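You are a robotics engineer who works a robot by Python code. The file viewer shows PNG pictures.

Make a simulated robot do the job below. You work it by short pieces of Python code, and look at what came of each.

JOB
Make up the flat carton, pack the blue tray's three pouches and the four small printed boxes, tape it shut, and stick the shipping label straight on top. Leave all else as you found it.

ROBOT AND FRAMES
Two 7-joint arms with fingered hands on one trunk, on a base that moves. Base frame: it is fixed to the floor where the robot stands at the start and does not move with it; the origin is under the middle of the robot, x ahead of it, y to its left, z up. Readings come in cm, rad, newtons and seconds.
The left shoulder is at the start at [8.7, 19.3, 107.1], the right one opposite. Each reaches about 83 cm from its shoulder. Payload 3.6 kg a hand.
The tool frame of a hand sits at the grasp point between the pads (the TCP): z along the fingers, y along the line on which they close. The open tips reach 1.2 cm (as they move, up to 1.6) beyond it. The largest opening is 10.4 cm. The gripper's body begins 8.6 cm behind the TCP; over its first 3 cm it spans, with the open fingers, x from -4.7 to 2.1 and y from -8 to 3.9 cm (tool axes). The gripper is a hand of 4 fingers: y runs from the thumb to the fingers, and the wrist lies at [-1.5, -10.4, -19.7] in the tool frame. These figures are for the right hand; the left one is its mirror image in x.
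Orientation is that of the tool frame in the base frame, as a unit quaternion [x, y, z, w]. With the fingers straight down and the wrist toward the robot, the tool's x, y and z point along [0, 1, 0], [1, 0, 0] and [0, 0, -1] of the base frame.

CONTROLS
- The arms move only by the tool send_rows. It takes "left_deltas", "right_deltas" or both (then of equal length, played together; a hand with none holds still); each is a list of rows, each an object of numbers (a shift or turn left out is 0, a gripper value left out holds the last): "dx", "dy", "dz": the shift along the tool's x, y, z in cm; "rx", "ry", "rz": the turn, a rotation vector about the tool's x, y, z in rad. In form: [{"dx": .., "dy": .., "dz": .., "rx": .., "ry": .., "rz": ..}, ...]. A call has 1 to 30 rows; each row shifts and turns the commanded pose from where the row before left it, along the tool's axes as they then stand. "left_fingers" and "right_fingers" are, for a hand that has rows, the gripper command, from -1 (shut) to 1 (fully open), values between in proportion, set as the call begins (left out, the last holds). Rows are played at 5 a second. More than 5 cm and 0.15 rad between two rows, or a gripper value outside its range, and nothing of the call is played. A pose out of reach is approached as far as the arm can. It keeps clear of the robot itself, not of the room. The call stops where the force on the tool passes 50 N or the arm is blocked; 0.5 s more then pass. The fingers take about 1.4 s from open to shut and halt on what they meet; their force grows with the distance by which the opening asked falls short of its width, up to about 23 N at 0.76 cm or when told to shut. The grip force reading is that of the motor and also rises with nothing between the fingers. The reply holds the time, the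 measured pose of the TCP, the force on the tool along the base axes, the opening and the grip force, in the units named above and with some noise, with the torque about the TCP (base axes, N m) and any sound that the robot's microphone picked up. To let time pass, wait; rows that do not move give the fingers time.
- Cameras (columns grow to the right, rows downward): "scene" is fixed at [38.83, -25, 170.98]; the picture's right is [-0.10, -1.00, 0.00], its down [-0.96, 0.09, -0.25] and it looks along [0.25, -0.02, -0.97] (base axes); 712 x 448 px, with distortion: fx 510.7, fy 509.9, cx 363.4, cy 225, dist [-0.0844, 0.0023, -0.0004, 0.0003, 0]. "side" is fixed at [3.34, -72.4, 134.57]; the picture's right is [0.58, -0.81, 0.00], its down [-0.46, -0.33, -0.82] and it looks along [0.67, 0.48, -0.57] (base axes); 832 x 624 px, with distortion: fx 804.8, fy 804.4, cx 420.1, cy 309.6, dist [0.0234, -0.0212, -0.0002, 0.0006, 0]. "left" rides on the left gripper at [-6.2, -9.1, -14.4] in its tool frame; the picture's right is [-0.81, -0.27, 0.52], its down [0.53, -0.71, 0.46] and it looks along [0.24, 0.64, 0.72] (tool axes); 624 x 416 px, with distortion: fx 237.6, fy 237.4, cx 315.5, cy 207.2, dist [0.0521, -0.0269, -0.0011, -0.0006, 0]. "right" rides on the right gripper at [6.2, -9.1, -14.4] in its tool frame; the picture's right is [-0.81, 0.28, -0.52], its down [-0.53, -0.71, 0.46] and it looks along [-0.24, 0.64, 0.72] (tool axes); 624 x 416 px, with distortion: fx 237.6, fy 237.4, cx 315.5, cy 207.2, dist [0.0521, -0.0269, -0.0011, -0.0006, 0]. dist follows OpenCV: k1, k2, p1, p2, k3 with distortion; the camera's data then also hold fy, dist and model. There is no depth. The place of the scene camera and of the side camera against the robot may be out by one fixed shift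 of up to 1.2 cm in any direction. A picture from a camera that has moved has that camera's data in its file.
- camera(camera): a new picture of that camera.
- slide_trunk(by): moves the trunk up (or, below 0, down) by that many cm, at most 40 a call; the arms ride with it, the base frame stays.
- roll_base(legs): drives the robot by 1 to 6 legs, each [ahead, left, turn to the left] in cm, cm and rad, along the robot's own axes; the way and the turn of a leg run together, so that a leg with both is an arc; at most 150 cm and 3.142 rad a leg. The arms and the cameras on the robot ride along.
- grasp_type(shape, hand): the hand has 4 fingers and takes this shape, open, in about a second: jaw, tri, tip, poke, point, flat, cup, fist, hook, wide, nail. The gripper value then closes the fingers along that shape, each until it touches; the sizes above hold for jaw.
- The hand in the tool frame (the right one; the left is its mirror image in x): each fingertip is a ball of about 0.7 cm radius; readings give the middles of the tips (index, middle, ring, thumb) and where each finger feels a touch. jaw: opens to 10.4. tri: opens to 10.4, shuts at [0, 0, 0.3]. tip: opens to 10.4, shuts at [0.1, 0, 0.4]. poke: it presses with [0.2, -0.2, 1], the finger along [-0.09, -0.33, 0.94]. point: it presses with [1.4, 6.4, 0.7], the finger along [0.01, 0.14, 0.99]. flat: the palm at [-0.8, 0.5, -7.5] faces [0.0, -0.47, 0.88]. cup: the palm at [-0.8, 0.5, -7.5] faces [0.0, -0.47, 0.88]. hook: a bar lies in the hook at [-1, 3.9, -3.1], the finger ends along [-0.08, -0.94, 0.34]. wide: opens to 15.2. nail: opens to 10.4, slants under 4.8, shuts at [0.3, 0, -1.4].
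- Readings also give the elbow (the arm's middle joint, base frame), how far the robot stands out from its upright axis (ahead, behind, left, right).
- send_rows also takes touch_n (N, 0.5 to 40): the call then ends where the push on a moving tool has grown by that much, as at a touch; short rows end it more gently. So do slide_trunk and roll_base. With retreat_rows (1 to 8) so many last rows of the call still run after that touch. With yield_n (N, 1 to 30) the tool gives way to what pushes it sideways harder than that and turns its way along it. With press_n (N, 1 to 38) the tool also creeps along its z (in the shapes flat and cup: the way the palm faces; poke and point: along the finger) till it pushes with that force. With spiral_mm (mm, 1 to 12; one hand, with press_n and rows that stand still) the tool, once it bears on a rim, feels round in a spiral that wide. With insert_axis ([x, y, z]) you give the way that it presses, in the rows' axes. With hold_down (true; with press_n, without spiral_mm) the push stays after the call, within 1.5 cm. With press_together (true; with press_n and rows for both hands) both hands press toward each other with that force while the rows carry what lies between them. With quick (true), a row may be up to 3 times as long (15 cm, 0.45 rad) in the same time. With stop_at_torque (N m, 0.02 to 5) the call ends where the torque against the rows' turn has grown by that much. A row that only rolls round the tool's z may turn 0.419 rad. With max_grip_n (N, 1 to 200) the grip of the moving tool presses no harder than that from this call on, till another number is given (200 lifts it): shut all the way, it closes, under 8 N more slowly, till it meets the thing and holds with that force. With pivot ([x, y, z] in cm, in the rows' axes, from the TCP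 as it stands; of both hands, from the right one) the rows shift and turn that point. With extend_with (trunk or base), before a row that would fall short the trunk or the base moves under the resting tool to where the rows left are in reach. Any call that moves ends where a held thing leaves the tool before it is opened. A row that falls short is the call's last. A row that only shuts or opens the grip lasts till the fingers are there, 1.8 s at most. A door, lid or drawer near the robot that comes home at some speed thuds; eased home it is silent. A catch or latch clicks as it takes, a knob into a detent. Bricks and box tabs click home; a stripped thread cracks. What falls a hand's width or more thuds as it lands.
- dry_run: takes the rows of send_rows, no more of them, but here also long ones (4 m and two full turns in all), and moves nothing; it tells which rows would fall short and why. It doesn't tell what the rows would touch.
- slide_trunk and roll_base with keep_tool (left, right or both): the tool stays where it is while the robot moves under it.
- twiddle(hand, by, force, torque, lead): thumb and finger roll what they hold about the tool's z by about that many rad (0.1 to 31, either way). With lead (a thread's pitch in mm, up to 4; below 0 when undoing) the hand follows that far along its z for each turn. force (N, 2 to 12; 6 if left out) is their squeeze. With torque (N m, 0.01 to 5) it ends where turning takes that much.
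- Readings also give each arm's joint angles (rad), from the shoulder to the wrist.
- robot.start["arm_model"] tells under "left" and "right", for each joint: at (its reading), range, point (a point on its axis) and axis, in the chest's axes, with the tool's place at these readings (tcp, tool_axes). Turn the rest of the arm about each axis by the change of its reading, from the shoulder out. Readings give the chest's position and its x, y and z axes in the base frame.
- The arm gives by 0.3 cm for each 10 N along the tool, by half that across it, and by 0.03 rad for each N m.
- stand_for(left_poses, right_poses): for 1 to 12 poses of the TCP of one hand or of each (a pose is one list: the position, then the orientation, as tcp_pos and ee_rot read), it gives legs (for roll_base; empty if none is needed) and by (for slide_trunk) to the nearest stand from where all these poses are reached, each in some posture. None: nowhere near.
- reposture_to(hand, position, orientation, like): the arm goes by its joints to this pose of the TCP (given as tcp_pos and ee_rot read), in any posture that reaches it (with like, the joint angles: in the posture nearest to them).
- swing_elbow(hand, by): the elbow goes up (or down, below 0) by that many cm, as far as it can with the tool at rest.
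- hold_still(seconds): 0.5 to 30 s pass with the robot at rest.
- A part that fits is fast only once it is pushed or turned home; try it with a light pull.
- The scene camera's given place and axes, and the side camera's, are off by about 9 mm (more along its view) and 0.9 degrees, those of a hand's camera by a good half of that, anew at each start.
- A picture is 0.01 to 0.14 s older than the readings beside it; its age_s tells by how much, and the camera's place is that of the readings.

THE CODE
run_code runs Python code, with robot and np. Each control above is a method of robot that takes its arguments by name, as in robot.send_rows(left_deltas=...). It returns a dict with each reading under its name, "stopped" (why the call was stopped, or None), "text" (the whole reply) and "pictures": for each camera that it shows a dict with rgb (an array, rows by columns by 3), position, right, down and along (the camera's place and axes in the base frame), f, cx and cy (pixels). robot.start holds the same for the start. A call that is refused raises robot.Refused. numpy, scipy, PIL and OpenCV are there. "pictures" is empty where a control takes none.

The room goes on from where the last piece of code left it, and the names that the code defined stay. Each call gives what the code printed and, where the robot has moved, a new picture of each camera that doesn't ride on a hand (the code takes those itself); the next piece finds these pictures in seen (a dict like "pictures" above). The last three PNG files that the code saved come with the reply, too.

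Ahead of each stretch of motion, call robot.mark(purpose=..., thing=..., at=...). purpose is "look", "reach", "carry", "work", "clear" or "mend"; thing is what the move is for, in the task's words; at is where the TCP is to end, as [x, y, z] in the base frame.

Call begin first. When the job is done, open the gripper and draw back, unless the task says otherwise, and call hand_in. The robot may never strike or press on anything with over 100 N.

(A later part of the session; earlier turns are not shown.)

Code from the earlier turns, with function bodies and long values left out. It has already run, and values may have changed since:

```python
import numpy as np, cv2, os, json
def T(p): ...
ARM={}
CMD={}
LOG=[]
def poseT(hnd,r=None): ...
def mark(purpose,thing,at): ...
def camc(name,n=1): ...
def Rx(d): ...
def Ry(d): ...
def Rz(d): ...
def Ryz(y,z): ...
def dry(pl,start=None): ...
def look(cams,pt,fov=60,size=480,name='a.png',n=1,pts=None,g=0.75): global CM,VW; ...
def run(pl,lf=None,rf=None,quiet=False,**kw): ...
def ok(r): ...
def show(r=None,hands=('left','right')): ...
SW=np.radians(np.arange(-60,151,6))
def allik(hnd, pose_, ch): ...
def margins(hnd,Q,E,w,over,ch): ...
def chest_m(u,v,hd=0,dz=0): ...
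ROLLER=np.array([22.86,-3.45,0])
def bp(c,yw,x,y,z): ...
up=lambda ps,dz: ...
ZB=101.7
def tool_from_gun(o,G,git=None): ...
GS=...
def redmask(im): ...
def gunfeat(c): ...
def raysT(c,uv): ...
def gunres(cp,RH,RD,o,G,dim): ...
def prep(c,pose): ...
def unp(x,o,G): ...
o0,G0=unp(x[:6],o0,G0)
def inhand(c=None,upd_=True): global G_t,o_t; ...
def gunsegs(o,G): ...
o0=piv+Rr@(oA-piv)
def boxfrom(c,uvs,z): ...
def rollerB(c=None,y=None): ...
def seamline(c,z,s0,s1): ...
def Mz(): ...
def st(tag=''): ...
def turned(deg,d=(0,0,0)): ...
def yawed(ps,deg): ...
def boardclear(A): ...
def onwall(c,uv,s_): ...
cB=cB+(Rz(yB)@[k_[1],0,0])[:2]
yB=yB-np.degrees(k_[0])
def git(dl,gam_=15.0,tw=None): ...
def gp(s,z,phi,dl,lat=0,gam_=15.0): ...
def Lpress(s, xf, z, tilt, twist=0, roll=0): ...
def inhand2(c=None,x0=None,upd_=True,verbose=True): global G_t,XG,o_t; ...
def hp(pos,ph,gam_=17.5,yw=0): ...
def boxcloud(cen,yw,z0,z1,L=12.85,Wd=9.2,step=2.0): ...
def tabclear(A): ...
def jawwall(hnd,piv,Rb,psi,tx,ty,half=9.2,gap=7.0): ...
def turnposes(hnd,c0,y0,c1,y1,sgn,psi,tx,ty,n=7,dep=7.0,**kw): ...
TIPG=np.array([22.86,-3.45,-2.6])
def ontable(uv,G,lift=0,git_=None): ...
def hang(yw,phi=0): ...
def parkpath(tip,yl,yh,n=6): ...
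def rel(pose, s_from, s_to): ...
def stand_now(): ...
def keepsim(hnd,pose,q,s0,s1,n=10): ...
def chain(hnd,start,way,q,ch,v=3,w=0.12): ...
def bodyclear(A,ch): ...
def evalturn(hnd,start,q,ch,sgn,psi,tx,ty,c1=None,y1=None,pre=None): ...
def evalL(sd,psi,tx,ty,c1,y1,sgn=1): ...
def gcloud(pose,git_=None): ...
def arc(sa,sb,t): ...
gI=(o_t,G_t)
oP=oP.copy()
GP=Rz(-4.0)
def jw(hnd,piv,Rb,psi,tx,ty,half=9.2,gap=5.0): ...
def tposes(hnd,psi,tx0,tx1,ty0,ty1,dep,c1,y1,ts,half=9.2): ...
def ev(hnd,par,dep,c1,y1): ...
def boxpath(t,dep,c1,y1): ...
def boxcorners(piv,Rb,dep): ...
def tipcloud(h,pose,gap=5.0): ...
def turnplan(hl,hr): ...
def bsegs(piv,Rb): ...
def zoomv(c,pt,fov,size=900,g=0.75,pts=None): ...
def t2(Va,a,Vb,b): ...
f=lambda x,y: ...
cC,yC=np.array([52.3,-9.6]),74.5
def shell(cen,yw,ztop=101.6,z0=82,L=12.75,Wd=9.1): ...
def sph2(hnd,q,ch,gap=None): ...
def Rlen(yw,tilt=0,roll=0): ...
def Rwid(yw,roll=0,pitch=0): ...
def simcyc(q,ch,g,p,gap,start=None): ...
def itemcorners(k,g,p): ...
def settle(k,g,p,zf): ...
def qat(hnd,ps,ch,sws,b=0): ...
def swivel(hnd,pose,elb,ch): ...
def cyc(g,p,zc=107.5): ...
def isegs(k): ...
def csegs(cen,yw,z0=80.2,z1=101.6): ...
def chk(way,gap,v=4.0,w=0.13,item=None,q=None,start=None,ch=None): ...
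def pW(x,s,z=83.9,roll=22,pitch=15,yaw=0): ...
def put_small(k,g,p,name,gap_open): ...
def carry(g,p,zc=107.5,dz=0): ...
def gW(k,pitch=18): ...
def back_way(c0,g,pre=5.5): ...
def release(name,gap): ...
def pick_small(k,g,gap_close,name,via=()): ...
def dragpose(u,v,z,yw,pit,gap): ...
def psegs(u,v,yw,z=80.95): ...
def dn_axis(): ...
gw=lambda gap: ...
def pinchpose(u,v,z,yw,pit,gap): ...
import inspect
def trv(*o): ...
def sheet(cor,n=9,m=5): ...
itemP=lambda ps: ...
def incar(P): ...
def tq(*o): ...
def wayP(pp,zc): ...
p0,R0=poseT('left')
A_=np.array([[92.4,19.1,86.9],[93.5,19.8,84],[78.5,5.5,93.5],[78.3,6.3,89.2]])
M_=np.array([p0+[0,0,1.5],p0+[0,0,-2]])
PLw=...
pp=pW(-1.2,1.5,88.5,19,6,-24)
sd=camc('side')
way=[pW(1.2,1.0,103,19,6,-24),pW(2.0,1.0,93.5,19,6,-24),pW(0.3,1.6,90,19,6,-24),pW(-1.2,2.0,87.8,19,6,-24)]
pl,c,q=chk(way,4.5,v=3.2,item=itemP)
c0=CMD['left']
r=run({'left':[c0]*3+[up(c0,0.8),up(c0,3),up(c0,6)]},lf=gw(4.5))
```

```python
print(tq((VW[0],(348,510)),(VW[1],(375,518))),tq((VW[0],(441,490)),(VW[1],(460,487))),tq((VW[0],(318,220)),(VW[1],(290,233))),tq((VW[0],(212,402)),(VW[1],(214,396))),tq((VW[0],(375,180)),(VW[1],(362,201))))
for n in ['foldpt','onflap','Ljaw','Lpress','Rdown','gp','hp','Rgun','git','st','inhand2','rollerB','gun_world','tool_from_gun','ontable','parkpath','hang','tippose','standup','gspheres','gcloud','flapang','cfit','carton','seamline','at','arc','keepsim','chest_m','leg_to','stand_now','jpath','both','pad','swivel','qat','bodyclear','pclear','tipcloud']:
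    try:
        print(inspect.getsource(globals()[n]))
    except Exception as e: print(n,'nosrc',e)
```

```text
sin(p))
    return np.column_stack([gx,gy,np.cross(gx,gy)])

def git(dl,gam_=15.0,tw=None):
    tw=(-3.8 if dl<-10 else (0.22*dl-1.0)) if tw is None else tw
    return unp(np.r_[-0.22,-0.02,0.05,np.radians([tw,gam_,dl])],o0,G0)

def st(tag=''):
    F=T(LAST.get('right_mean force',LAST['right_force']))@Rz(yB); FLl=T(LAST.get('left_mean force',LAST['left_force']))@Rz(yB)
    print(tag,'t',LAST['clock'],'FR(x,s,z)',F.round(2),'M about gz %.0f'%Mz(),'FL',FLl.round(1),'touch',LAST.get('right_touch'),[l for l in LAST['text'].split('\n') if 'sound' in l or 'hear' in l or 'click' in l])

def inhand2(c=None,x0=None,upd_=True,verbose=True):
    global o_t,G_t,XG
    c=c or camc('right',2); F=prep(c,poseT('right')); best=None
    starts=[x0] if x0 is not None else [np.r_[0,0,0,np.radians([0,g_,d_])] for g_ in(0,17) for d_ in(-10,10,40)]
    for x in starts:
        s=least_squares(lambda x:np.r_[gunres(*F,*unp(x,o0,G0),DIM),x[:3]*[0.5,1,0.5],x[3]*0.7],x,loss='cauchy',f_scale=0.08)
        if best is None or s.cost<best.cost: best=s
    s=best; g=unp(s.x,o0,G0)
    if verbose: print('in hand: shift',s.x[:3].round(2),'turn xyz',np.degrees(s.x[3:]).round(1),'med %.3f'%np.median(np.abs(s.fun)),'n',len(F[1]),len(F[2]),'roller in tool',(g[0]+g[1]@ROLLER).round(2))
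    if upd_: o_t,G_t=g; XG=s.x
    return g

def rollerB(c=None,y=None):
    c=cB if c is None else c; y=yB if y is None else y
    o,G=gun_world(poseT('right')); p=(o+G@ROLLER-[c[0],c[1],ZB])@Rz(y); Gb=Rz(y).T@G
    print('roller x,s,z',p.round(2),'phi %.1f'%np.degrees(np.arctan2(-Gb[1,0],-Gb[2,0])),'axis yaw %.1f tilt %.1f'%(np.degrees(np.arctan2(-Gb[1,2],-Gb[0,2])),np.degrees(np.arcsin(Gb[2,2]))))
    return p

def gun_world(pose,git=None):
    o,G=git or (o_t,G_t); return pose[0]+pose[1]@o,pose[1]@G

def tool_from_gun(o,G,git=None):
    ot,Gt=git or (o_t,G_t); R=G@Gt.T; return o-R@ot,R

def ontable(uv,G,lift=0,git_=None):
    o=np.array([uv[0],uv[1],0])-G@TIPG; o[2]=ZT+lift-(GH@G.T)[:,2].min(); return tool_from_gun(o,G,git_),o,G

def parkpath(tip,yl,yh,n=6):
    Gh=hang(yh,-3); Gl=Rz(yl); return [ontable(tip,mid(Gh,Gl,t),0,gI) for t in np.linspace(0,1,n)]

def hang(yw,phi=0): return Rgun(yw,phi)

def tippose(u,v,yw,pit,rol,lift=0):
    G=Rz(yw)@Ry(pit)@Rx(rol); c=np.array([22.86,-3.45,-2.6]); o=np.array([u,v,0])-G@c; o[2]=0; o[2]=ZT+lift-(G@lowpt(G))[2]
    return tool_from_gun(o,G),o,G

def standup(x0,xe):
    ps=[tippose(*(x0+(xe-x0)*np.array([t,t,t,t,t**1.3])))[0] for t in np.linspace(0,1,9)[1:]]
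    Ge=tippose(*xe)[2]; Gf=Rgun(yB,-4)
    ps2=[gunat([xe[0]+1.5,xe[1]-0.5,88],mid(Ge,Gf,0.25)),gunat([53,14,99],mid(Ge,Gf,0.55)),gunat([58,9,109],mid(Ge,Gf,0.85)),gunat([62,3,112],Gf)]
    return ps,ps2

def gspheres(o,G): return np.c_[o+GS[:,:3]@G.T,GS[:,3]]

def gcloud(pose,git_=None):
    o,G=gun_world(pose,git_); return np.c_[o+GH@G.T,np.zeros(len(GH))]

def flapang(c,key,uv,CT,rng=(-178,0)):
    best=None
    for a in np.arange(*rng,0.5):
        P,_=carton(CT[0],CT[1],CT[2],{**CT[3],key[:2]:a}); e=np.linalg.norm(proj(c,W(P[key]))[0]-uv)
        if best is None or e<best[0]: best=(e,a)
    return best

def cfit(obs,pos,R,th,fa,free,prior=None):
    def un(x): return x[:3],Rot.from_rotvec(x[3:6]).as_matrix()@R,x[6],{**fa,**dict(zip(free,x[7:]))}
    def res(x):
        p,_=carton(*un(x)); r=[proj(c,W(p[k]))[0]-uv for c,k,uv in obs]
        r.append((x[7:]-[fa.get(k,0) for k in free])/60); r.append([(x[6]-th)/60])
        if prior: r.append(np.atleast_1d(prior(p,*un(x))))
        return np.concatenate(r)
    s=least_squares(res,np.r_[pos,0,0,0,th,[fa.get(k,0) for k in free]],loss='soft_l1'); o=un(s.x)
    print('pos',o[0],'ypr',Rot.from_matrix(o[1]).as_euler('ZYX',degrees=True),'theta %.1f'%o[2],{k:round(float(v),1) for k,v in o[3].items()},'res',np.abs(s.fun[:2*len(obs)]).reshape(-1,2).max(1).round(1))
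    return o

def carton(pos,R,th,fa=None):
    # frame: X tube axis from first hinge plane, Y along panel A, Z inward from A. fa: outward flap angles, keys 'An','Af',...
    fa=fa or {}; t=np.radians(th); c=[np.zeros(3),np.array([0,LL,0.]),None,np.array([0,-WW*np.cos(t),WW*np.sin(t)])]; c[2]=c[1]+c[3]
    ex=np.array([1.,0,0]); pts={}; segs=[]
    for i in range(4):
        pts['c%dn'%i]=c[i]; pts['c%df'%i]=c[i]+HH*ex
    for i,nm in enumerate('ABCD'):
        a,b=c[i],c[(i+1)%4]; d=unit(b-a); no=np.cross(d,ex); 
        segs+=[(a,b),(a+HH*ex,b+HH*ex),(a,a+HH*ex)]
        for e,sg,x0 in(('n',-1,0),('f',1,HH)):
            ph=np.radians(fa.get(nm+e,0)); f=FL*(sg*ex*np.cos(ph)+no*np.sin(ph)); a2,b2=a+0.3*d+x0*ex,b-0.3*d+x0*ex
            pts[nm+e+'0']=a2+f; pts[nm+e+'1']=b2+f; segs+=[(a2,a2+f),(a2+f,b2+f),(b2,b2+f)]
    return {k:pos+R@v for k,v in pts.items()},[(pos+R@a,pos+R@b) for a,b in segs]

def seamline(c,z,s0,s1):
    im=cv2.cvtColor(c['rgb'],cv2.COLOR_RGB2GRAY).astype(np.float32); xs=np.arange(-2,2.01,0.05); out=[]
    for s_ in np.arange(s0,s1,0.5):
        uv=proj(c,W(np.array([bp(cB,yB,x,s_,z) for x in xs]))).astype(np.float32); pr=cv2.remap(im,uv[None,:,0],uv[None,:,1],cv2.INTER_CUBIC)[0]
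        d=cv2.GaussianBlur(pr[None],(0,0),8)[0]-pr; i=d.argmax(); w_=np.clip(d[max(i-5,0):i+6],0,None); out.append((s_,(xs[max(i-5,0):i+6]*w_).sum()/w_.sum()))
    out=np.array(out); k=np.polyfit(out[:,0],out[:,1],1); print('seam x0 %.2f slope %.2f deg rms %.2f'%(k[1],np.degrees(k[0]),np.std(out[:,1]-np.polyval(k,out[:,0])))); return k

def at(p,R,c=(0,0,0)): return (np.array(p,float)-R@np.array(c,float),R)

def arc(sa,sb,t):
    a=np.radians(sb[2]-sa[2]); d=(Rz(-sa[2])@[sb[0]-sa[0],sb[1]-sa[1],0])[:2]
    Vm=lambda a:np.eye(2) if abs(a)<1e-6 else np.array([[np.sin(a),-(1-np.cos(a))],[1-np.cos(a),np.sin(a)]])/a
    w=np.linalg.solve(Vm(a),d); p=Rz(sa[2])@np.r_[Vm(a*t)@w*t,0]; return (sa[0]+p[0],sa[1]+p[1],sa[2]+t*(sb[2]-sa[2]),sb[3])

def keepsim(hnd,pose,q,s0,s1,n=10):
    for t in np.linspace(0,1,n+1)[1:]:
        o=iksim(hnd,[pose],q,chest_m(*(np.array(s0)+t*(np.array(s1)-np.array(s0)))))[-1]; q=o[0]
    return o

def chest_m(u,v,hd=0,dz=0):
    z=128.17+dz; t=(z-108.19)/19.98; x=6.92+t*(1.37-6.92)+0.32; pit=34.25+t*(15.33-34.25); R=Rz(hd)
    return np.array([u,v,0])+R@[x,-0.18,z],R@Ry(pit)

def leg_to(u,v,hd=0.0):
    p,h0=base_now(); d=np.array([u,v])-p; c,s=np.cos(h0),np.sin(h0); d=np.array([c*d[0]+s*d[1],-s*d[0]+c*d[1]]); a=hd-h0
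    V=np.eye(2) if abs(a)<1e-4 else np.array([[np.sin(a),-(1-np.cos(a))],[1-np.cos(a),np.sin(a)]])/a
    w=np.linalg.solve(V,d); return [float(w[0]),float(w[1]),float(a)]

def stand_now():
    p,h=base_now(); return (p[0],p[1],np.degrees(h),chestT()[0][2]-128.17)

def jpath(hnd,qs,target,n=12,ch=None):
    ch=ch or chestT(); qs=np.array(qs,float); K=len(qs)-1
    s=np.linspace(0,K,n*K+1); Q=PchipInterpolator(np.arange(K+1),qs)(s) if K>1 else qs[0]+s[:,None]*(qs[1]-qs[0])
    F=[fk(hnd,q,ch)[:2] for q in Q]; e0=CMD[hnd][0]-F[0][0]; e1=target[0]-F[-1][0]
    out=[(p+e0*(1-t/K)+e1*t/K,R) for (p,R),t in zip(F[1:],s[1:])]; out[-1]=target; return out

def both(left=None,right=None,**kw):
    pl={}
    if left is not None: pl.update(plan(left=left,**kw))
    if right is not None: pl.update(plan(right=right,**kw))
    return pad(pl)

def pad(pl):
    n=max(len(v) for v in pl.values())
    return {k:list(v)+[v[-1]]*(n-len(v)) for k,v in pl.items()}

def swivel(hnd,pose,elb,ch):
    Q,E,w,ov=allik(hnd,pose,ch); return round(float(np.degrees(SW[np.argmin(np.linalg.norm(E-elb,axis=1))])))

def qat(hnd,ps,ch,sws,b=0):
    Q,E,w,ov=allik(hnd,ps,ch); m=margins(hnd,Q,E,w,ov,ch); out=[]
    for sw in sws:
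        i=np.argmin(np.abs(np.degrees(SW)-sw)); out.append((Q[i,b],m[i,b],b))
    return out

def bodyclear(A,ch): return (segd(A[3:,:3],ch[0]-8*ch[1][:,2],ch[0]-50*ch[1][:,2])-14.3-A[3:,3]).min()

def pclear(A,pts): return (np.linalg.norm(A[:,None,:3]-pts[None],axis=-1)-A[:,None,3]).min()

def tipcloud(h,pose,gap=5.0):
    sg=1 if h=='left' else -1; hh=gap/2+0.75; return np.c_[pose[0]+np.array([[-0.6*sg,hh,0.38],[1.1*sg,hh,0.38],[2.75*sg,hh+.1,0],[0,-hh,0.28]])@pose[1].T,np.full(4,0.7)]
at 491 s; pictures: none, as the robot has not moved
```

```python
np.set_printoptions(suppress=True,linewidth=220)
print(len(LOG))
for i,l in enumerate(LOG):
    if 'left_tcp_pos' not in l and 'left_joint angles' not in l: continue
    if 60<l['clock']<200:
        pL,RL=poseT('left',l); pR,RR=poseT('right',l)
        print(i,l['clock'],'L',pL.round(0),'y',RL[:,1].round(1),'z',RL[:,2].round(1),round(l['left_finger_gap']),T(l['left_force']).round(0),'| R',pR.round(0),'y',RR[:,1].round(1),'z',RR[:,2].round(1),round(l['right_finger_gap']),T(l['right_force']).round(0))
```

```text
]
37 74.3 L [ 33. -25.  80.] y [ 0.  0. -1.] z [ 0.9 -0.4  0. ] 0 [-1. -1.  5.] | R [ 34. -21. 103.] y [-0.3 -0.3 -0.9] z [ 0.9  0.2 -0.4] 2 [-0.  1. -4.]
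38 75.6 L [ 33. -24.  80.] y [ 0.  0. -1.] z [ 0.9 -0.4 -0. ] 0 [-0.  0.  2.] | R [ 34. -22.  99.] y [-0.4 -0.3 -0.9] z [ 0.9  0.2 -0.5] 2 [ 1.  1. -3.]
39 80.1 L [ 33. -24.  80.] y [ 0.  0. -1.] z [ 0.9 -0.4 -0. ] 0 [0. 0. 2.] | R [ 34. -22.  99.] y [-0.4 -0.3 -0.9] z [ 0.9  0.2 -0.5] 5 [-1.  1. -2.]
40 80.5 L [ 33. -24.  80.] y [ 0.  0. -1.] z [ 0.9 -0.4 -0. ] 0 [ 1. -1.  2.] | R [ 34. -22.  99.] y [-0.4 -0.3 -0.9] z [ 0.9  0.2 -0.5] 5 [-1.  1. -2.]
41 83.8 L [ 33. -24.  80.] y [ 0.  0. -1.] z [ 0.9 -0.4 -0. ] 0 [-0. -0.  0.] | R [ 35. -47.  95.] y [ 0.6 -0.4 -0.7] z [ 0.1  0.9 -0.4] 5 [-0.  1.  0.]
42 84.7 L [ 33. -24.  80.] y [-0.  0. -1.] z [ 0.9 -0.4 -0. ] 0 [ 0.  0. -0.] | R [ 35. -47.  95.] y [ 0.6 -0.4 -0.7] z [ 0.1  0.9 -0.4] 10 [-0. -0. -0.]
43 86.1 L [ 33. -24.  80.] y [-0.  0. -1.] z [ 0.9 -0.4 -0. ] 0 [ 1.  0. -0.] | R [ 44. -39.  90.] y [ 0.6 -0.4 -0.7] z [ 0.1  0.9 -0.4] 0 [ 0.  1. -0.]
44 88.2 L [ 33. -24.  80.] y [-0.  0. -1.] z [ 0.9 -0.4 -0. ] 0 [-1.  1. -0.] | R [ 44. -37.  90.] y [ 0.6 -0.4 -0.7] z [ 0.1  0.9 -0.4] 0 [ 1. -1. -0.]
45 90.5 L [ 33. -24.  80.] y [ 0.  0. -1.] z [ 0.9 -0.4 -0. ] 0 [-1.  3.  0.] | R [ 43. -29.  98.] y [ 0.6 -0.5 -0.6] z [ 0.1  0.8 -0.6] 10 [ 1. -2.  0.]
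46 93.4 L [ 33. -24.  80.] y [-0.  0. -1.] z [ 0.9 -0.3 -0. ] 0 [-0.  2.  0.] | R [38. -7. 97.] y [ 0.6 -0.7 -0.5] z [ 0.2  0.7 -0.7] 0 [ 1. -1.  1.]
47 95.5 L [ 33. -24.  80.] y [-0.  0. -1.] z [ 0.9 -0.4 -0. ] 0 [-1.  1.  0.] | R [ 42. -23. 103.] y [ 0.5 -0.6 -0.6] z [ 0.2  0.8 -0.6] 0 [ 1. -0.  0.]
48 98.2 L [ 33. -24.  80.] y [-0.  0. -1.] z [ 0.9 -0.3 -0. ] 0 [1. 4. 1.] | R [35. -5. 93.] y [ 0.7 -0.7 -0.3] z [ 0.2  0.5 -0.8] 0 [ 2. -9. 17.]
49 100.9 L [ 33. -25.  80.] y [-0.  0. -1.] z [ 0.9 -0.4 -0. ] 0 [ 0. -1.  0.] | R [ 44. -28. 103.] y [ 0.6 -0.5 -0.7] z [ 0.1  0.8 -0.5] 10 [-0.  0. -0.]
50 102.6 L [ 33. -25.  80.] y [-0.  0. -1.] z [ 0.9 -0.4 -0. ] 3 [-0. -1. -1.] | R [ 44. -28. 103.] y [ 0.6 -0.5 -0.7] z [ 0.1  0.8 -0.5] 10 [-1. -0. -0.]
51 105.5 L [ 23. -18.  83.] y [ 0.  -0.3 -1. ] z [ 0.9 -0.3  0.1] 3 [0. 0. 0.] | R [ 40. -27.  90.] y [ 1.  -0.   0.1] z [0.  1.  0.3] 10 [-0.  1. -0.]
52 107.2 L [ 23. -18.  83.] y [-0.  -0.3 -1. ] z [ 0.9 -0.3  0.1] 3 [0. 0. 1.] | R [ 40. -27.  90.] y [ 1.  -0.   0.1] z [0.  1.  0.3] 10 [-1. -0. -0.]
53 111.2 L [17. -4. 86.] y [ 0.6 -0.8  0.1] z [ 0.3  0.2 -0.9] 3 [1. 1. 0.] | R [ 40. -27.  90.] y [ 1.  -0.   0.1] z [0.  1.  0.3] 10 [ 1. -1. -0.]
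54 115.0 L [26.  3. 88.] y [ 0.6  0.7 -0.3] z [ 0.6 -0.7 -0.4] 3 [-0. -0.  0.] | R [ 40. -27.  90.] y [ 1.  -0.   0.1] z [0.  1.  0.3] 10 [ 0. -1. -1.]
55 115.9 L [26.  3. 88.] y [ 0.6  0.7 -0.3] z [ 0.6 -0.7 -0.4] 10 [ 0. -0.  0.] | R [ 40. -27.  90.] y [ 1.  -0.   0.1] z [0.  1.  0.3] 10 [-1.  0.  0.]
56 118.4 L [33. -8. 90.] y [ 0.7  0.7 -0.1] z [ 0.7 -0.7 -0.3] 10 [ 1. -1. -0.] | R [ 40. -25.  90.] y [ 1.  -0.   0.1] z [0.  1.  0.3] 10 [-1. -0.  0.]
57 121.0 L [ 34. -10.  89.] y [ 0.7  0.7 -0.1] z [ 0.7 -0.7 -0.3] 0 [-1.  3.  1.] | R [ 39. -24.  90.] y [ 1.  -0.   0.1] z [0.  1.  0.3] 10 [ 1. -3.  0.]
58 121.7 L [34. -9. 90.] y [ 0.7  0.7 -0.1] z [ 0.7 -0.7 -0.3] 10 [-3.  7.  0.] | R [ 39. -23.  90.] y [ 1.  -0.   0.1] z [0.  1.  0.3] 0 [ 1. -5.  0.]
59 125.4 L [ 49.  -5. 103.] y [-0.2  0.3 -0.9] z [ 0.  -0.9 -0.4] 10 [-2.  6. -0.] | R [ 55. -19. 103.] y [ 0.2 -0.4 -0.9] z [-0.1  0.9 -0.4] 0 [ 3. -5. -1.]
60 130.8 L [ 49.  -5. 103.] y [-0.2  0.4 -0.9] z [ 0.  -0.9 -0.4] 0 [-3.  5. -0.] | R [ 55. -19. 103.] y [ 0.2 -0.4 -0.9] z [-0.1  0.9 -0.4] 10 [ 2. -7.  0.]
61 133.7 L [ 53.  -2. 102.] y [-0.3  0.3 -0.9] z [ 0.3 -0.9 -0.4] 10 [-5.  9.  3.] | R [ 56. -17. 103.] y [ 0.3 -0.3 -0.9] z [-0.3  0.9 -0.4] 10 [ 3. -8.  2.]
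62 135.8 L [ 52.  -2. 116.] y [-0.2  0.3 -0.9] z [ 0.3 -0.9 -0.3] 10 [-0. -0.  0.] | R [ 58. -18. 116.] y [ 0.2 -0.3 -0.9] z [-0.4  0.9 -0.3] 10 [ 0. -1.  0.]
63 138.0 L [ 56. -10. 112.] y [-0.2  0.3 -0.9] z [ 0.3 -0.9 -0.3] 10 [1. 0. 3.] | R [ 55. -10. 112.] y [ 0.2 -0.3 -0.9] z [-0.4  0.9 -0.3] 10 [-1.  1.  2.]
64 140.1 L [ 55.  -9. 108.] y [-0.2  0.3 -0.9] z [ 0.3 -0.9 -0.3] 10 [ 1. -4.  4.] | R [ 57. -13. 107.] y [ 0.2 -0.3 -0.9] z [-0.4  0.9 -0.3] 10 [-1.  1.  2.]
65 142.0 L [ 56. -10. 117.] y [-0.2  0.3 -0.9] z [ 0.3 -0.9 -0.3] 10 [-0. -0. -0.] | R [ 57. -16. 117.] y [ 0.2 -0.3 -0.9] z [-0.4  0.9 -0.3] 10 [-1.  1.  0.]
66 144.4 L [ 55. -10. 106.] y [-0.2  0.3 -0.9] z [ 0.3 -0.9 -0.3] 10 [ 1. -4.  1.] | R [ 58. -15. 106.] y [ 0.2 -0.3 -0.9] z [-0.4  0.9 -0.3] 10 [0. 1. 3.]
67 147.9 L [ 65. -12. 116.] y [ 0.5  0.2 -0.9] z [-0.1 -0.9 -0.3] 10 [-0. -1. -0.] | R [ 47. -13. 117.] y [-0.2 -0.3 -0.9] z [ 0.   1.  -0.3] 10 [-0.  0.  0.]
68 150.4 L [ 57. -10. 117.] y [ 0.3  0.3 -0.9] z [-0.3 -0.9 -0.4] 10 [12. 11.  3.] | R [ 52. -11. 116.] y [-0.3 -0.3 -0.9] z [ 0.1  0.9 -0.4] 0 [-13. -11.   6.]
69 153.8 L [ 52. -14. 113.] y [-0.2  0.4 -0.9] z [ 0.1 -0.9 -0.4] 10 [ 0.  0. -0.] | R [ 56. -10. 114.] y [ 0.4 -0.2 -0.9] z [-0.7  0.6 -0.4] 0 [0. 0. 0.]
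70 156.5 L [ 51. -12. 102.] y [-0.2  0.4 -0.9] z [ 0.1 -0.9 -0.4] 10 [ 3. -2.  0.] | R [ 59. -10. 103.] y [ 0.4 -0.2 -0.9] z [-0.8  0.4 -0.4] 0 [-3.  2.  3.]
71 157.2 L [ 51. -12. 103.] y [-0.2  0.4 -0.9] z [ 0.1 -0.9 -0.4] 10 [ 4. -3. -1.] | R [ 59. -10. 102.] y [ 0.5 -0.2 -0.8] z [-0.7  0.4 -0.5] 0 [-3.  1.  0.]
72 160.7 L [ 57.  -5. 116.] y [ 0.3  0.3 -0.9] z [-0.3 -0.9 -0.3] 10 [ 1. -0. -0.] | R [ 53. -15. 116.] y [-0.2 -0.3 -0.9] z [-0.1  0.9 -0.3] 0 [ 1.  1. -0.]
73 163.7 L [ 56.  -8. 122.] y [ 0.3  0.3 -0.9] z [-0.3 -0.9 -0.3] 10 [-0. -1.  1.] | R [ 53. -15. 116.] y [-0.2 -0.3 -0.9] z [-0.1  0.9 -0.3] 0 [-0.  1.  1.]
74 165.4 L [ 59.  -3. 116.] y [ 0.4  0.2 -0.9] z [-0.3 -0.9 -0.3] 10 [ 1. -0. -0.] | R [ 51. -11. 116.] y [-0.2 -0.3 -0.9] z [-0.   0.9 -0.3] 0 [-1.  0. -0.]
75 167.6 L [ 55.  -9. 116.] y [ 0.3  0.3 -0.9] z [-0.3 -0.9 -0.4] 10 [3. 7. 2.] | R [ 54. -11. 116.] y [-0.2 -0.3 -0.9] z [-0.   0.9 -0.3] 10 [-4. -7.  2.]
76 169.9 L [ 54. -13. 112.] y [ 0.2  0.3 -0.9] z [-0.3 -0.9 -0.4] 10 [2. 2. 6.] | R [ 56.  -8. 112.] y [-0.1 -0.3 -0.9] z [ 0.   0.9 -0.3] 0 [-0. -0.  3.]
77 171.0 L [ 54. -13. 111.] y [ 0.2  0.3 -0.9] z [-0.3 -0.9 -0.4] 10 [ 0.  1. 20.] | R [ 56.  -8. 111.] y [-0.1 -0.3 -0.9] z [ 0.   0.9 -0.3] 0 [ 1. -3. 23.]
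78 174.5 L [ 50.  -0. 128.] y [ 0.4  0.2 -0.9] z [-0.2 -0.9 -0.3] 10 [-0. -0. -1.] | R [ 53. -12. 122.] y [ 0.  -0.3 -0.9] z [-0.2  0.9 -0.3] 0 [ 0.  1. -0.]
79 179.2 L [ 45.   7. 141.] y [0.7 0.4 0.5] z [ 0.  -0.8  0.6] 10 [ 1.  0. -0.] | R [ 53. -12. 122.] y [ 0.  -0.3 -0.9] z [-0.2  0.9 -0.3] 0 [-0.  1.  0.]
80 180.2 L [ 45.   7. 144.] y [0.7 0.4 0.5] z [ 0.  -0.8  0.6] 10 [-0. -0.  1.] | R [ 53. -12. 125.] y [ 0.  -0.3 -0.9] z [-0.2  0.9 -0.3] 0 [-0. -0. -0.]
81 182.8 L [ 47.  11. 144.] y [0.8 0.1 0.5] z [-0.3 -0.8  0.6] 10 [ 1. -0. -0.] | R [ 48.  -9. 125.] y [-0.1 -0.3 -0.9] z [ 0.1  0.9 -0.3] 0 [0. 1. 0.]
82 183.7 L [ 47.  11. 144.] y [0.8 0.1 0.5] z [-0.3 -0.8  0.6] 10 [-0. -0. -0.] | R [ 48.  -9. 125.] y [-0.1 -0.3 -0.9] z [ 0.1  0.9 -0.3] 10 [-0.  0.  0.]
83 189.2 L [ 47.  11. 144.] y [0.8 0.1 0.5] z [-0.3 -0.8  0.6] 10 [ 0. -0. -1.] | R [51. 27. 93.] y [0. 1. 0.] z [ 0.  0. -1.] 7 [ 0. -0.  0.]
84 190.6 L [ 47.  11. 144.] y [0.8 0.1 0.5] z [-0.3 -0.8  0.6] 10 [-1. -0. -0.] | R [51. 27. 84.] y [ 0.  1. -0.] z [-0. -0. -1.] 7 [ 0. -0. -0.]
85 191.5 L [ 47.  11. 143.] y [0.8 0.1 0.5] z [-0.3 -0.8  0.6] 10 [-1. -0. -0.] | R [51. 27. 83.] y [0. 1. 0.] z [-0.  0. -1.] 7 [ 0.  1. -0.]
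86 194.0 L [ 47.  11. 143.] y [0.8 0.2 0.5] z [-0.2 -0.8  0.6] 10 [-0. -1. -0.] | R [50. 27. 82.] y [ 0.  1. -0.] z [ 0. -0. -1.] 1 [-0. -0.  1.]
87 195.7 L [ 47.  11. 143.] y [0.8 0.2 0.5] z [-0.2 -0.8  0.6] 10 [-0. -0. -0.] | R [50. 27. 85.] y [ 0.  1. -0.] z [ 0. -0. -1.] 1 [-1.  1. -3.]
88 197.5 L [ 38.  10. 143.] y [0.8 0.2 0.5] z [-0.2 -0.8  0.6] 10 [ 1. -0.  0.] | R [42. 25. 85.] y [ 0.  1. -0.] z [ 0. -0. -1.] 1 [ 1. -1. -3.]
at 491 s; pictures: none, as the robot has not moved
```

```python
print(tq((VW[0],(348,510)),(VW[1],(375,518))),tq((VW[0],(441,490)),(VW[1],(460,487))),tq((VW[0],(318,220)),(VW[1],(290,233))),tq((VW[0],(212,402)),(VW[1],(214,396))),tq((VW[0],(375,180)),(VW[1],(362,201))))
print(cB,yB,ZB,TIPG,ROLLER,o0,G0.round(2)); print(GS.round(1))
```

```text
(array([[-3.1,  9.8, 87.7]]), array([0.19, 0.19])) (array([[-8.3,  7. , 86.9]]), array([0.24, 0.24])) (array([[ 5.8, -9. , 78.7]]), array([0.55, 0.55])) (array([[ 7.1,  5.8, 88. ]]), array([0.01, 0.01])) (array([[  1.7, -11.8,  82.7]]), array([0.19, 0.19]))
[ 54.62 -10.95] 72.96335563259038 101.7 [22.86 -3.45 -2.6 ] [22.86 -3.45  0.  ] [ 2.41  0.1  -0.27] [[-1.   -0.   -0.01]
 [-0.    1.   -0.  ]
 [ 0.01 -0.   -1.  ]]
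[[-5.   0.   0.   1.9]
 [-1.   0.   0.   1.9]
 [ 4.   0.   0.   2. ]
 [12.4  2.6  0.   5.9]
 [22.9 -3.4  1.5  1.6]
 [22.9 -3.4 -1.5  1.6]
 [19.  -2.   0.   3. ]]
at 491 s; pictures: none, as the robot has not moved
```

```python
for i,l in enumerate(LOG):
    if 197<l['clock']<300:
        pL,RL=poseT('left',l); pR,RR=poseT('right',l)
        print(i,l['clock'],'L',pL.round(0),'y',RL[:,1].round(1),'z',RL[:,2].round(1),T(l['left_force']).round(0),'| R',pR.round(0),'y',RR[:,1].round(1),'z',RR[:,2].round(1),T(l['right_force']).round(0),np.array(l['right_joint angles']).round(1))
```

```text
88 197.5 L [ 38.  10. 143.] y [0.8 0.2 0.5] z [-0.2 -0.8  0.6] [ 1. -0.  0.] | R [42. 25. 85.] y [ 0.  1. -0.] z [ 0. -0. -1.] [ 1. -1. -3.] [ 1.1 -0.2 -1.1  0.9  1.1 -1.  -0.8]
89 200.9 L [ 38.   9. 143.] y [0.8 0.1 0.5] z [-0.3 -0.8  0.6] [0. 1. 0.] | R [ 39.  22. 100.] y [0.8 0.3 0.4] z [-0.1  0.8 -0.5] [-1. -0. -2.] [ 0.6  0.3 -0.9  1.7  1.  -0.4  0.3]
90 204.8 L [ 38.   9. 143.] y [0.8 0.2 0.5] z [-0.2 -0.8  0.6] [0. 1. 0.] | R [ 67.   1. 132.] y [ 0.9 -0.3 -0.1] z [ 0.3  0.9 -0.1] [-0. -1. -4.] [ 1.3  0.3 -0.4  1.3  0.9 -0.9  1.3]
91 207.7 L [ 42.  -9. 143.] y [0.8 0.2 0.5] z [-0.2 -0.8  0.6] [-0. -0.  0.] | R [ 71. -15. 132.] y [ 1.  -0.2 -0.1] z [ 0.2  1.  -0.1] [ 0.  0. -4.] [ 1.3  0.3 -0.4  1.3  0.9 -0.9  1.3]
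92 208.6 L [ 42.  -9. 143.] y [0.8 0.2 0.5] z [-0.2 -0.8  0.6] [-0. -1. -1.] | R [ 71. -15. 132.] y [ 1.  -0.2 -0.1] z [ 0.2  1.  -0.1] [ 0.  0. -4.] [ 1.3  0.3 -0.4  1.3  0.9 -0.9  1.3]
93 213.1 L [ 47.  -8. 108.] y [-0.3 -1.   0. ] z [ 0.1 -0.  -1. ] [ 1. -0.  0.] | R [ 79. -19. 116.] y [ 1.  -0.3 -0.1] z [ 0.3  0.9 -0.2] [ 0.  0. -4.] [ 1.3  0.2 -0.3  0.7  1.3 -0.6  0.6]
94 214.0 L [ 47.  -9. 106.] y [-0.3 -1.   0. ] z [ 0.1 -0.  -1. ] [1. 1. 3.] | R [ 79. -19. 116.] y [ 1.  -0.3 -0.1] z [ 0.3  0.9 -0.2] [ 0.  0. -4.] [ 1.3  0.2 -0.3  0.7  1.3 -0.6  0.6]
95 216.3 L [ 47.  -8. 103.] y [-0.3 -1.   0. ] z [ 0.1 -0.  -1. ] [ 1. -1. 13.] | R [ 79. -18. 115.] y [ 1.  -0.3 -0.1] z [ 0.3  0.9 -0.2] [-1. -1. -4.] [ 1.3  0.2 -0.3  0.7  1.3 -0.6  0.6]
96 219.1 L [ 47.  -9. 103.] y [-0.3 -1.   0. ] z [ 0.1 -0.  -1. ] [ 0.  0. 16.] | R [ 75. -17. 115.] y [ 0.9 -0.3 -0.2] z [ 0.3  0.9 -0.2] [ 1.  1. -4.] [ 1.1  0.2 -0.4  1.1  0.9 -0.6  1.1]
97 221.0 L [ 47.  -9. 103.] y [-0.3 -1.   0. ] z [ 0.1 -0.  -1. ] [-1.  0. 16.] | R [ 75. -17. 115.] y [ 0.9 -0.3 -0.3] z [ 0.3  0.9 -0.2] [ 1. -1. -5.] [ 1.1  0.2 -0.4  1.1  0.9 -0.8  1.2]
98 223.1 L [ 47.  -9. 103.] y [-0.3 -1.   0. ] z [ 0.1 -0.  -1. ] [-0.  1. 16.] | R [ 75. -17. 117.] y [ 0.9 -0.3 -0.3] z [ 0.3  0.9 -0.2] [ 2. -1. -5.] [ 1.2  0.2 -0.4  1.1  0.9 -0.8  1.3]
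99 225.4 L [ 47.  -9. 103.] y [-0.3 -1.   0. ] z [ 0.1 -0.  -1. ] [-0.  1. 16.] | R [ 75. -18. 115.] y [ 0.9 -0.3 -0.4] z [ 0.2  0.9 -0.2] [ 3. -1. -4.] [ 1.2  0.2 -0.4  1.   0.9 -0.9  1.3]
100 228.1 L [ 47.  -9. 103.] y [-0.3 -1.   0. ] z [ 0.1 -0.  -1. ] [-0.  1. 16.] | R [ 75. -17. 117.] y [ 0.9 -0.3 -0.4] z [ 0.2  1.  -0.2] [ 3. -0. -4.] [ 1.2  0.2 -0.4  1.   1.  -0.9  1.3]
101 231.5 L [ 47.  -9. 103.] y [-0.3 -1.   0. ] z [ 0.1 -0.  -1. ] [ 1.  1. 17.] | R [ 75. -17. 117.] y [ 0.9 -0.3 -0.4] z [ 0.2  1.  -0.2] [ 3. -1. -5.] [ 0.7  0.5 -0.2  1.9  0.8 -1.1  1.8]
102 234.5 L [ 47.  -9. 103.] y [-0.3 -1.   0. ] z [ 0.1 -0.  -1. ] [-1.  0.  9.] | R [ 86. -20. 106.] y [ 0.4 -0.1 -0.9] z [ 0.   1.  -0.1] [ 3. -2. -4.] [ 1.2  0.4 -0.2  0.7  1.2 -1.3  1.4]
103 236.4 L [ 47.  -9. 103.] y [-0.3 -1.   0. ] z [ 0.1 -0.  -1. ] [-1.  2. 13.] | R [ 85. -20. 106.] y [ 0.4 -0.1 -0.9] z [ 0.   1.  -0.1] [ 6. -1. -3.] [ 1.1  0.4 -0.2  0.8  1.2 -1.3  1.4]
104 238.3 L [ 47.  -9. 103.] y [-0.3 -1.   0. ] z [ 0.1 -0.  -1. ] [-1.  1. 12.] | R [ 85. -20. 107.] y [ 0.4 -0.1 -0.9] z [ 0.   1.  -0.1] [ 3. -1. -4.] [ 1.2  0.4 -0.2  0.8  1.2 -1.3  1.4]
105 240.6 L [ 47.  -9. 103.] y [-0.3 -1.   0. ] z [ 0.1 -0.  -1. ] [-2.  1. 13.] | R [ 85. -20. 110.] y [ 0.4 -0.1 -0.9] z [ 0.   1.  -0.1] [ 4. -3. -6.] [ 1.2  0.4 -0.2  0.9  1.2 -1.4  1.5]
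106 241.8 L [ 47.  -9. 103.] y [-0.3 -1.   0. ] z [ 0.1 -0.  -1. ] [-1. -0. 14.] | R [ 85. -20. 112.] y [ 0.4 -0.1 -0.9] z [ 0.   1.  -0.1] [ 5. -2. -5.] [ 1.2  0.4 -0.2  0.9  1.2 -1.4  1.6]
107 245.5 L [ 47.  -9. 103.] y [-0.3 -1.   0. ] z [ 0.1 -0.  -1. ] [-0.  0. 12.] | R [ 67. -14. 125.] y [ 0.9 -0.3  0.3] z [ 0.3  0.9 -0.3] [ 0.  0. -4.] [ 0.6  0.6 -0.3  2.3  0.3 -1.   1.6]
108 250.6 L [ 47.  -9. 103.] y [-0.3 -1.   0. ] z [ 0.1 -0.  -1. ] [-1.  1. 11.] | R [ 67. -14. 125.] y [ 0.9 -0.3  0.3] z [ 0.4  0.9 -0.3] [ 1. -0. -4.] [ 1.2  0.4 -0.6  1.2  0.8 -0.4  1.2]
109 252.0 L [ 47.  -9. 103.] y [-0.3 -1.   0. ] z [ 0.1 -0.1 -1. ] [-1.  1.  9.] | R [ 60. -12. 123.] y [ 0.9 -0.2  0.4] z [ 0.3  0.9 -0.3] [ 2. -2. -3.] [ 1.   0.4 -0.5  1.6  0.5 -0.5  1.3]
110 253.1 L [ 47.  -9. 103.] y [-0.3 -1.   0. ] z [ 0.1 -0.1 -1. ] [0. 1. 8.] | R [ 60. -12. 123.] y [ 0.9 -0.2  0.3] z [ 0.3  0.9 -0.3] [ 2. -1.  0.] [ 1.   0.4 -0.5  1.6  0.5 -0.6  1.3]
111 254.8 L [ 47.  -9. 103.] y [-0.3 -1.   0. ] z [ 0.1 -0.  -1. ] [1. 1. 8.] | R [ 55. -11. 123.] y [ 0.9 -0.2  0.3] z [ 0.3  0.9 -0.3] [0. 0. 5.] [ 0.9  0.3 -0.5  1.8  0.4 -0.8  1.4]
112 256.9 L [ 51.   2. 103.] y [ 0.2 -1.   0.1] z [ 0.1 -0.1 -1. ] [-0.  1. -0.] | R [ 55. -11. 123.] y [ 0.9 -0.2  0.3] z [ 0.3  0.9 -0.3] [0. 1. 5.] [ 0.9  0.3 -0.5  1.8  0.4 -0.8  1.4]
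113 258.8 L [ 51.   2. 102.] y [ 0.2 -1.   0.2] z [ 0.1 -0.1 -1. ] [ 0. -1.  2.] | R [ 55. -11. 124.] y [ 0.9 -0.2  0.3] z [ 0.3  0.9 -0.3] [ 1. -0.  3.] [ 0.9  0.3 -0.5  1.8  0.4 -0.8  1.4]
114 263.1 L [ 51.   2. 102.] y [ 0.2 -1.   0.2] z [ 0.1 -0.1 -1. ] [-2.  0. 12.] | R [ 31.  -3. 119.] y [ 0.8 -0.2  0.6] z [ 0.4  0.9 -0.3] [ 0. -1.  1.] [ 0.4  0.2 -0.9  2.4 -0.6 -0.8  1.5]
115 267.8 L [ 51.   2. 102.] y [ 0.2 -1.   0.2] z [ 0.1 -0.1 -1. ] [-1.  1. 13.] | R [23. -1. 98.] y [-0.2  0.1  1. ] z [0.6 0.8 0. ] [-2.  0. -2.] [ 0.7  0.4 -1.7  1.4 -2.3 -1.2  2.4]
116 269.9 L [ 51.   2. 102.] y [ 0.2 -1.   0.2] z [ 0.1 -0.1 -1. ] [ 1.  0. 12.] | R [22. -1. 93.] y [-0.4  0.1  0.9] z [0.6 0.8 0.1] [-0.  0. -4.] [ 0.7  0.3 -1.7  1.2 -2.4 -1.4  2.4]
117 275.0 L [ 51.   2. 102.] y [ 0.2 -1.   0.2] z [ 0.1 -0.1 -1. ] [ 3. -0. 13.] | R [ 28.  -7. 109.] y [ 0.9 -0.3  0.3] z [ 0.4  0.9 -0.3] [ 1.  1. -3.] [ 0.5  0.6 -1.2  2.4 -0.8 -1.   2.3]
118 279.0 L [ 35.  10. 111.] y [ 0.4 -0.8  0.4] z [-0.1 -0.5 -0.9] [ 1. -1.  1.] | R [ 53. -31. 109.] y [ 1. -0.  0.] z [ 0.   1.  -0.3] [-1. -0. -4.] [ 1.1  1.1 -1.2  1.5 -0.2  0.4  2.8]
119 281.0 L [ 63.  -1. 112.] y [ 0.1 -0.9  0.4] z [-0.2 -0.4 -0.9] [0. 1. 0.] | R [ 66. -45. 109.] y [ 0.9 -0.4  0. ] z [ 0.4  0.9 -0.3] [ 1.  0. -4.] [ 1.1  1.1 -1.2  1.5 -0.2  0.4  2.8]
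120 282.1 L [ 63.  -1. 108.] y [ 0.1 -0.9  0.4] z [-0.2 -0.4 -0.9] [-0. -0. -0.] | R [ 66. -45. 105.] y [ 0.9 -0.4  0. ] z [ 0.4  0.9 -0.3] [-0. -0. -4.] [ 1.3  1.2 -1.3  1.6  0.   0.3  2.6]
121 288.1 L [ 63.  -1. 108.] y [ 0.1 -0.9  0.4] z [-0.2 -0.4 -0.9] [-0.  0.  0.] | R [ 41. -35.  82.] y [-0.1  1.  -0. ] z [ 0.2 -0.  -1. ] [2. 0. 2.] [ 1.4  1.2 -1.9  2.1 -1.6  0.5  1.8]
122 292.4 L [56.  2. 93.] y [ 0.6 -0.6  0.5] z [-0.5 -0.8 -0.3] [-1.  1.  0.] | R [ 53. -25.  92.] y [-0.5  0.6  0.6] z [ 0.5  0.8 -0.4] [ 0.  0. -0.] [ 1.   0.8 -1.3  1.4 -0.2  1.1  0.3]
123 293.9 L [56.  1. 93.] y [ 0.6 -0.6  0.5] z [-0.5 -0.8 -0.3] [ 4. 12.  4.] | R [ 53. -23.  92.] y [-0.5  0.6  0.6] z [ 0.5  0.8 -0.4] [ -3. -10.   3.] [ 1.   0.8 -1.3  1.5 -0.2  1.1  0.3]
124 297.0 L [ 56.  -1. 102.] y [ 0.6 -0.6 -0.5] z [-0.5 -0.8  0.2] [ 6. 17.  0.] | R [ 49. -23.  97.] y [0.5 0.2 0.8] z [ 0.1  1.  -0.3] [ -7. -16.  -2.] [ 0.9  0.9 -1.4  1.7  0.3  0.9  1.1]
at 491 s; pictures: none, as the robot has not moved
```

```python
print(gI, oP, GP.round(2), ARM['left']['rng'], ARM['right']['rng'], SW.shape)
show()
```

```text
(array([ 1.35,  0.13, -0.65]), array([[-0.95, -0.23, -0.23],
       [-0.23,  0.97, -0.04],
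       [ 0.23,  0.01, -0.97]])) [ 39.94 -35.89  82.5 ] [[ 1.    0.07  0.  ]
 [-0.07  1.   -0.  ]
 [-0.    0.    1.  ]] [[-1.15  2.97]
 [-0.4   2.57]
 [-2.57  2.57]
 [ 0.03  2.51]
 [-2.86  2.86]
 [-2.01  2.01]
 [-3.    3.  ]] [[-1.15  2.97]
 [-0.4   2.57]
 [-2.57  2.57]
 [ 0.03  2.51]
 [-2.86  2.86]
 [-2.01  2.01]
 [-3.    3.  ]] (36,)
t 491.0 
L p [ 49.97 -10.19  94.08] y [-0.61 -0.73 -0.32] z [ 0.29  0.18 -0.94] F [-0.5  0.1 -0.1] M [-0.05  0.01  0.  ] gap 4.56 0.0 elb [ 52.  22. 113.] q [ 1.25  0.88 -1.27  2.4   1.26 -1.4  -0.65] touch 
R p [ 51.2  -26.49  97.7 ] y [ 0.72  0.   -0.69] z [0.08 0.99 0.08] F [ 0.2 -0.2  0.7] M [0. 0. 0.] gap 5.1 0.1 elb [ 26. -63. 120.] q [ 1.58  1.18 -2.12  2.14  0.74  0.24  2.43] touch
at 491 s; pictures: none, as the robot has not moved
```

```python
ZH=92.5
def cp(x,s,z): return bp(cC,yC,x,s,z)
def RN(ls=0,lx=0,yaw=0): return Rz(yC)@Rx(-ls)@Ry(lx)@Rz(yaw)@Ryz([0,1,0],[0,0,-1])   # y toward robot; ls>0 leans wrist to robot; lx>0 leans wrist left
def RWl(lx=0,ls=0,yaw=0): return Rz(yC)@Rx(-ls)@Ry(lx)@Rz(yaw)@Ryz([-1,0,0],[0,0,-1])
def RWr(lx=0,ls=0,yaw=0): return Rz(yC)@Rx(-ls)@Ry(lx)@Rz(yaw)@Ryz([1,0,0],[0,0,-1])
print(RN(10,0)[:,2]@Rz(yC),RWl(10)[:,2]@Rz(yC))
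gG=tool_from_gun(oP,GP,(o0,G0))
keys={'left':[(cp(4,6.3,99.6),RN()),(cp(4,-1.2,91),RN()),(cp(4,-6.3,99.6),RN()),(cp(4.5,0,92.5),RN()),(cp(5.7,7,100.5),RWl(0,7)),(cp(0,8.3,93.7),RWl(0,7))],
 'right':[(cp(-11,0,100.5),RWr(-40)),(cp(-4,-1,93.8),RWr(-30)),gG,up(gG,8)]}
def best(h,ps,ch):
    Q,E,w,ov=allik(h,ps,ch); m=margins(h,Q,E,w,ov,ch); return m.max(0),np.degrees(SW[m.argmax(0)])
for S_ in [(20.2,-13,-13.5,-1.8),(15,-12.8,-12.3,-1.8),(10,-12,-5,-1.8),(8,-13,0,-1.8),(12,-15,5,-1.8),(12,-15,5,-7),(8,-13,0,-7)]:
    ch=chest_m(*S_); print(S_)
    print('  L',[(round(best('left',p_,ch)[0][0],2),int(best('left',p_,ch)[1][0])) for p_ in keys['left']])
    print('  R',[(tuple(best('right',p_,ch)[0].round(2)),tuple(best('right',p_,ch)[1].astype(int))) for p_ in keys['right']])
```

```text
[-0.   -0.17 -0.98] [-0.17 -0.   -0.98]
(20.2, -13, -13.5, -1.8)
  L [(np.float64(0.56), 114), (np.float64(0.55), 114), (np.float64(0.43), 119), (np.float64(0.55), 114), (np.float64(-0.2), 18), (np.float64(-0.19), 6)]
  R [((np.float64(0.56), np.float64(0.56)), (np.int64(12), np.int64(12))), ((np.float64(0.85), np.float64(0.72)), (np.int64(36), np.int64(24))), ((np.float64(0.91), np.float64(0.91)), (np.int64(66), np.int64(66))), ((np.float64(0.54), np.float64(0.54)), (np.int64(48), np.int64(48)))]
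(15, -12.8, -12.3, -1.8)
  L [(np.float64(0.47), 114), (np.float64(0.49), 119), (np.float64(0.37), 126), (np.float64(0.48), 119), (np.float64(0.18), 36), (np.float64(0.15), 29)]
  R [((np.float64(0.88), np.float64(0.88)), (np.int64(36), np.int64(54))), ((np.float64(1.1), np.float64(0.85)), (np.int64(72), np.int64(90))), ((np.float64(1.13), np.float64(1.04)), (np.int64(84), np.int64(84))), ((np.float64(0.84), np.float64(0.84)), (np.int64(72), np.int64(72)))]
(10, -12, -5, -1.8)
  L [(np.float64(0.43), 126), (np.float64(0.42), 126), (np.float64(0.24), 138), (np.float64(0.43), 126), (np.float64(0.41), 54), (np.float64(0.57), 54)]
  R [((np.float64(1.04), np.float64(1.08)), (np.int64(42), np.int64(66))), ((np.float64(1.12), np.float64(0.95)), (np.int64(66), np.int64(84))), ((np.float64(1.12), np.float64(1.1)), (np.int64(84), np.int64(84))), ((np.float64(1.04), np.float64(0.97)), (np.int64(84), np.int64(84)))]
(8, -13, 0, -1.8)
  L [(np.float64(0.41), 126), (np.float64(0.3), 126), (np.float64(0.04), 144), (np.float64(0.34), 126), (np.float64(0.48), 54), (np.float64(0.65), 59)]
  R [((np.float64(1.05), np.float64(1.09)), (np.int64(42), np.int64(72))), ((np.float64(1.14), np.float64(0.99)), (np.int64(66), np.int64(90))), ((np.float64(1.13), np.float64(1.1)), (np.int64(84), np.int64(90))), ((np.float64(1.03), np.float64(0.98)), (np.int64(84), np.int64(90)))]
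(12, -15, 5, -1.8)
  L [(np.float64(0.45), 126), (np.float64(0.37), 126), (np.float64(0.2), 138), (np.float64(0.41), 126), (np.float64(0.48), 54), (np.float64(0.65), 59)]
  R [((np.float64(0.66), np.float64(0.66)), (np.int64(18), np.int64(18))), ((np.float64(0.98), np.float64(0.71)), (np.int64(48), np.int64(24))), ((np.float64(0.98), np.float64(0.98)), (np.int64(72), np.int64(96))), ((np.float64(0.61), np.float64(0.61)), (np.int64(54), np.int64(54)))]
(12, -15, 5, -7)
  L [(np.float64(0.4), 132), (np.float64(0.37), 126), (np.float64(0.22), 144), (np.float64(0.38), 126), (np.float64(0.44), 54), (np.float64(0.53), 59)]
  R [((np.float64(0.38), np.float64(0.38)), (np.int64(6), np.int64(6))), ((np.float64(0.66), np.float64(0.57)), (np.int64(24), np.int64(12))), ((np.float64(0.64), np.float64(0.64)), (np.int64(54), np.int64(54))), ((np.float64(0.35), np.float64(0.35)), (np.int64(42), np.int64(42)))]
(8, -13, 0, -7)
  L [(np.float64(0.39), 132), (np.float64(0.35), 132), (np.float64(0.12), 150), (np.float64(0.36), 132), (np.float64(0.43), 54), (np.float64(0.59), 59)]
  R [((np.float64(0.81), np.float64(0.81)), (np.int64(29), np.int64(66))), ((np.float64(1.09), np.float64(0.82)), (np.int64(54), np.int64(96))), ((np.float64(1.04), np.float64(1.0)), (np.int64(84), np.int64(90))), ((np.float64(0.78), np.float64(0.78)), (np.int64(72), np.int64(72)))]
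at 491 s; pictures: none, as the robot has not moved
```

```python
def RP(ls=0,lx=0,yaw=0): return Rz(yC)@Rx(-ls)@Ry(lx)@Rz(yaw)@Ryz([0,-1,0],[0,0,-1])
keys['left']=[(cp(3,-6.3,99.6),RP()),(cp(3,1.2,91),RP()),(cp(3,6.3,99.6),RP()),(cp(3,0,92.5),RP()),(cp(5.7,7,100.5),RWl(0,7)),(cp(0,8.3,93.7),RWl(0,7))]
for S_ in [(15,-12.8,-12.3,-1.8),(10,-12,-5,-1.8),(8,-13,0,-1.8),(12,-15,5,-1.8),(8,-14,5,-1.8),(5,-14,0,-1.8)]:
    ch=chest_m(*S_); print(S_)
    print('  L',[(float(round(best('left',p_,ch)[0][0],2)),int(best('left',p_,ch)[1][0])) for p_ in keys['left']])
    print('  R',[(best('right',p_,ch)[0].round(2).tolist(),best('right',p_,ch)[1].astype(int).tolist()) for p_ in keys['right']])
ch=chest_m(8,-13,0,-1.8)
for h in keys:
  for p_ in keys[h]:
    Q,E,w,ov=allik(h,p_,ch); m=margins(h,Q,E,w,ov,ch); b=0 if h=='left' else 1; i=m[:,b].argmax(); print(h,Q[i,b].round(2),E[i].round(0))
```

```text
(15, -12.8, -12.3, -1.8)
  L [(0.33, 72), (0.09, 12), (-0.47, -6), (0.1, 6), (0.18, 36), (0.15, 29)]
  R [([0.88, 0.88], [36, 54]), ([1.1, 0.85], [72, 90]), ([1.13, 1.04], [84, 84]), ([0.84, 0.84], [72, 72])]
(10, -12, -5, -1.8)
  L [(0.74, 102), (0.57, 72), (-0.03, -6), (0.6, 78), (0.41, 54), (0.57, 54)]
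  R [([1.04, 1.08], [42, 66]), ([1.12, 0.95], [66, 84]), ([1.12, 1.1], [84, 84]), ([1.04, 0.97], [84, 84])]
(8, -13, 0, -1.8)
  L [(0.83, 96), (0.66, 72), (0.2, 54), (0.68, 78), (0.48, 54), (0.65, 59)]
  R [([1.05, 1.09], [42, 72]), ([1.14, 0.99], [66, 90]), ([1.13, 1.1], [84, 90]), ([1.03, 0.98], [84, 90])]
(12, -15, 5, -1.8)
  L [(0.8, 96), (0.61, 66), (0.01, 18), (0.65, 78), (0.48, 54), (0.65, 59)]
  R [([0.66, 0.66], [18, 18]), ([0.98, 0.71], [48, 24]), ([0.98, 0.98], [72, 96]), ([0.61, 0.61], [54, 54])]
(8, -14, 5, -1.8)
  L [(0.87, 96), (0.7, 72), (0.31, 59), (0.73, 78), (0.49, 59), (0.66, 59)]
  R [([0.95, 0.95], [36, 59]), ([1.21, 0.95], [66, 90]), ([1.18, 1.09], [84, 96]), ([0.9, 0.9], [72, 84])]
(5, -14, 0, -1.8)
  L [(0.9, 96), (0.74, 78), (0.4, 66), (0.76, 78), (0.54, 59), (0.67, 66)]
  R [([1.05, 1.3], [42, 78]), ([1.08, 1.0], [66, 84]), ([1.1, 1.11], [84, 90]), ([1.05, 0.97], [84, 90])]
left [ 1.73  0.64 -1.62  1.92  0.84 -1.18  1.15] [ 39.  22. 122.]
left [ 1.07  0.71 -1.18  2.11  0.44 -1.34  0.99] [ 31.  24. 108.]
left [ 0.86  0.61 -0.75  2.41  0.5  -1.76  0.81] [ 28.  22. 104.]
left [ 1.22  0.72 -1.3   2.09  0.52 -1.32  1.06] [ 33.  24. 111.]
left [ 1.01  0.77 -0.65  2.    1.57 -1.53 -0.94] [ 29.  26. 109.]
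left [ 0.94  0.72 -0.84  2.04  1.39 -1.34 -0.89] [ 29.  25. 107.]
right [ 0.85  1.06 -0.89  1.97 -0.84  0.56  1.83] [ 23. -58. 112.]
right [ 1.36  0.86 -1.57  1.81 -0.88  0.29  1.93] [ 32. -54. 115.]
right [ 1.04  1.21 -1.36  1.82 -1.33  0.75  1.9 ] [ 22. -61. 116.]
right [ 1.34  1.33 -1.5   2.   -1.28  0.83  2.02] [ 21. -62. 121.]
at 491 s; pictures: none, as the robot has not moved
```

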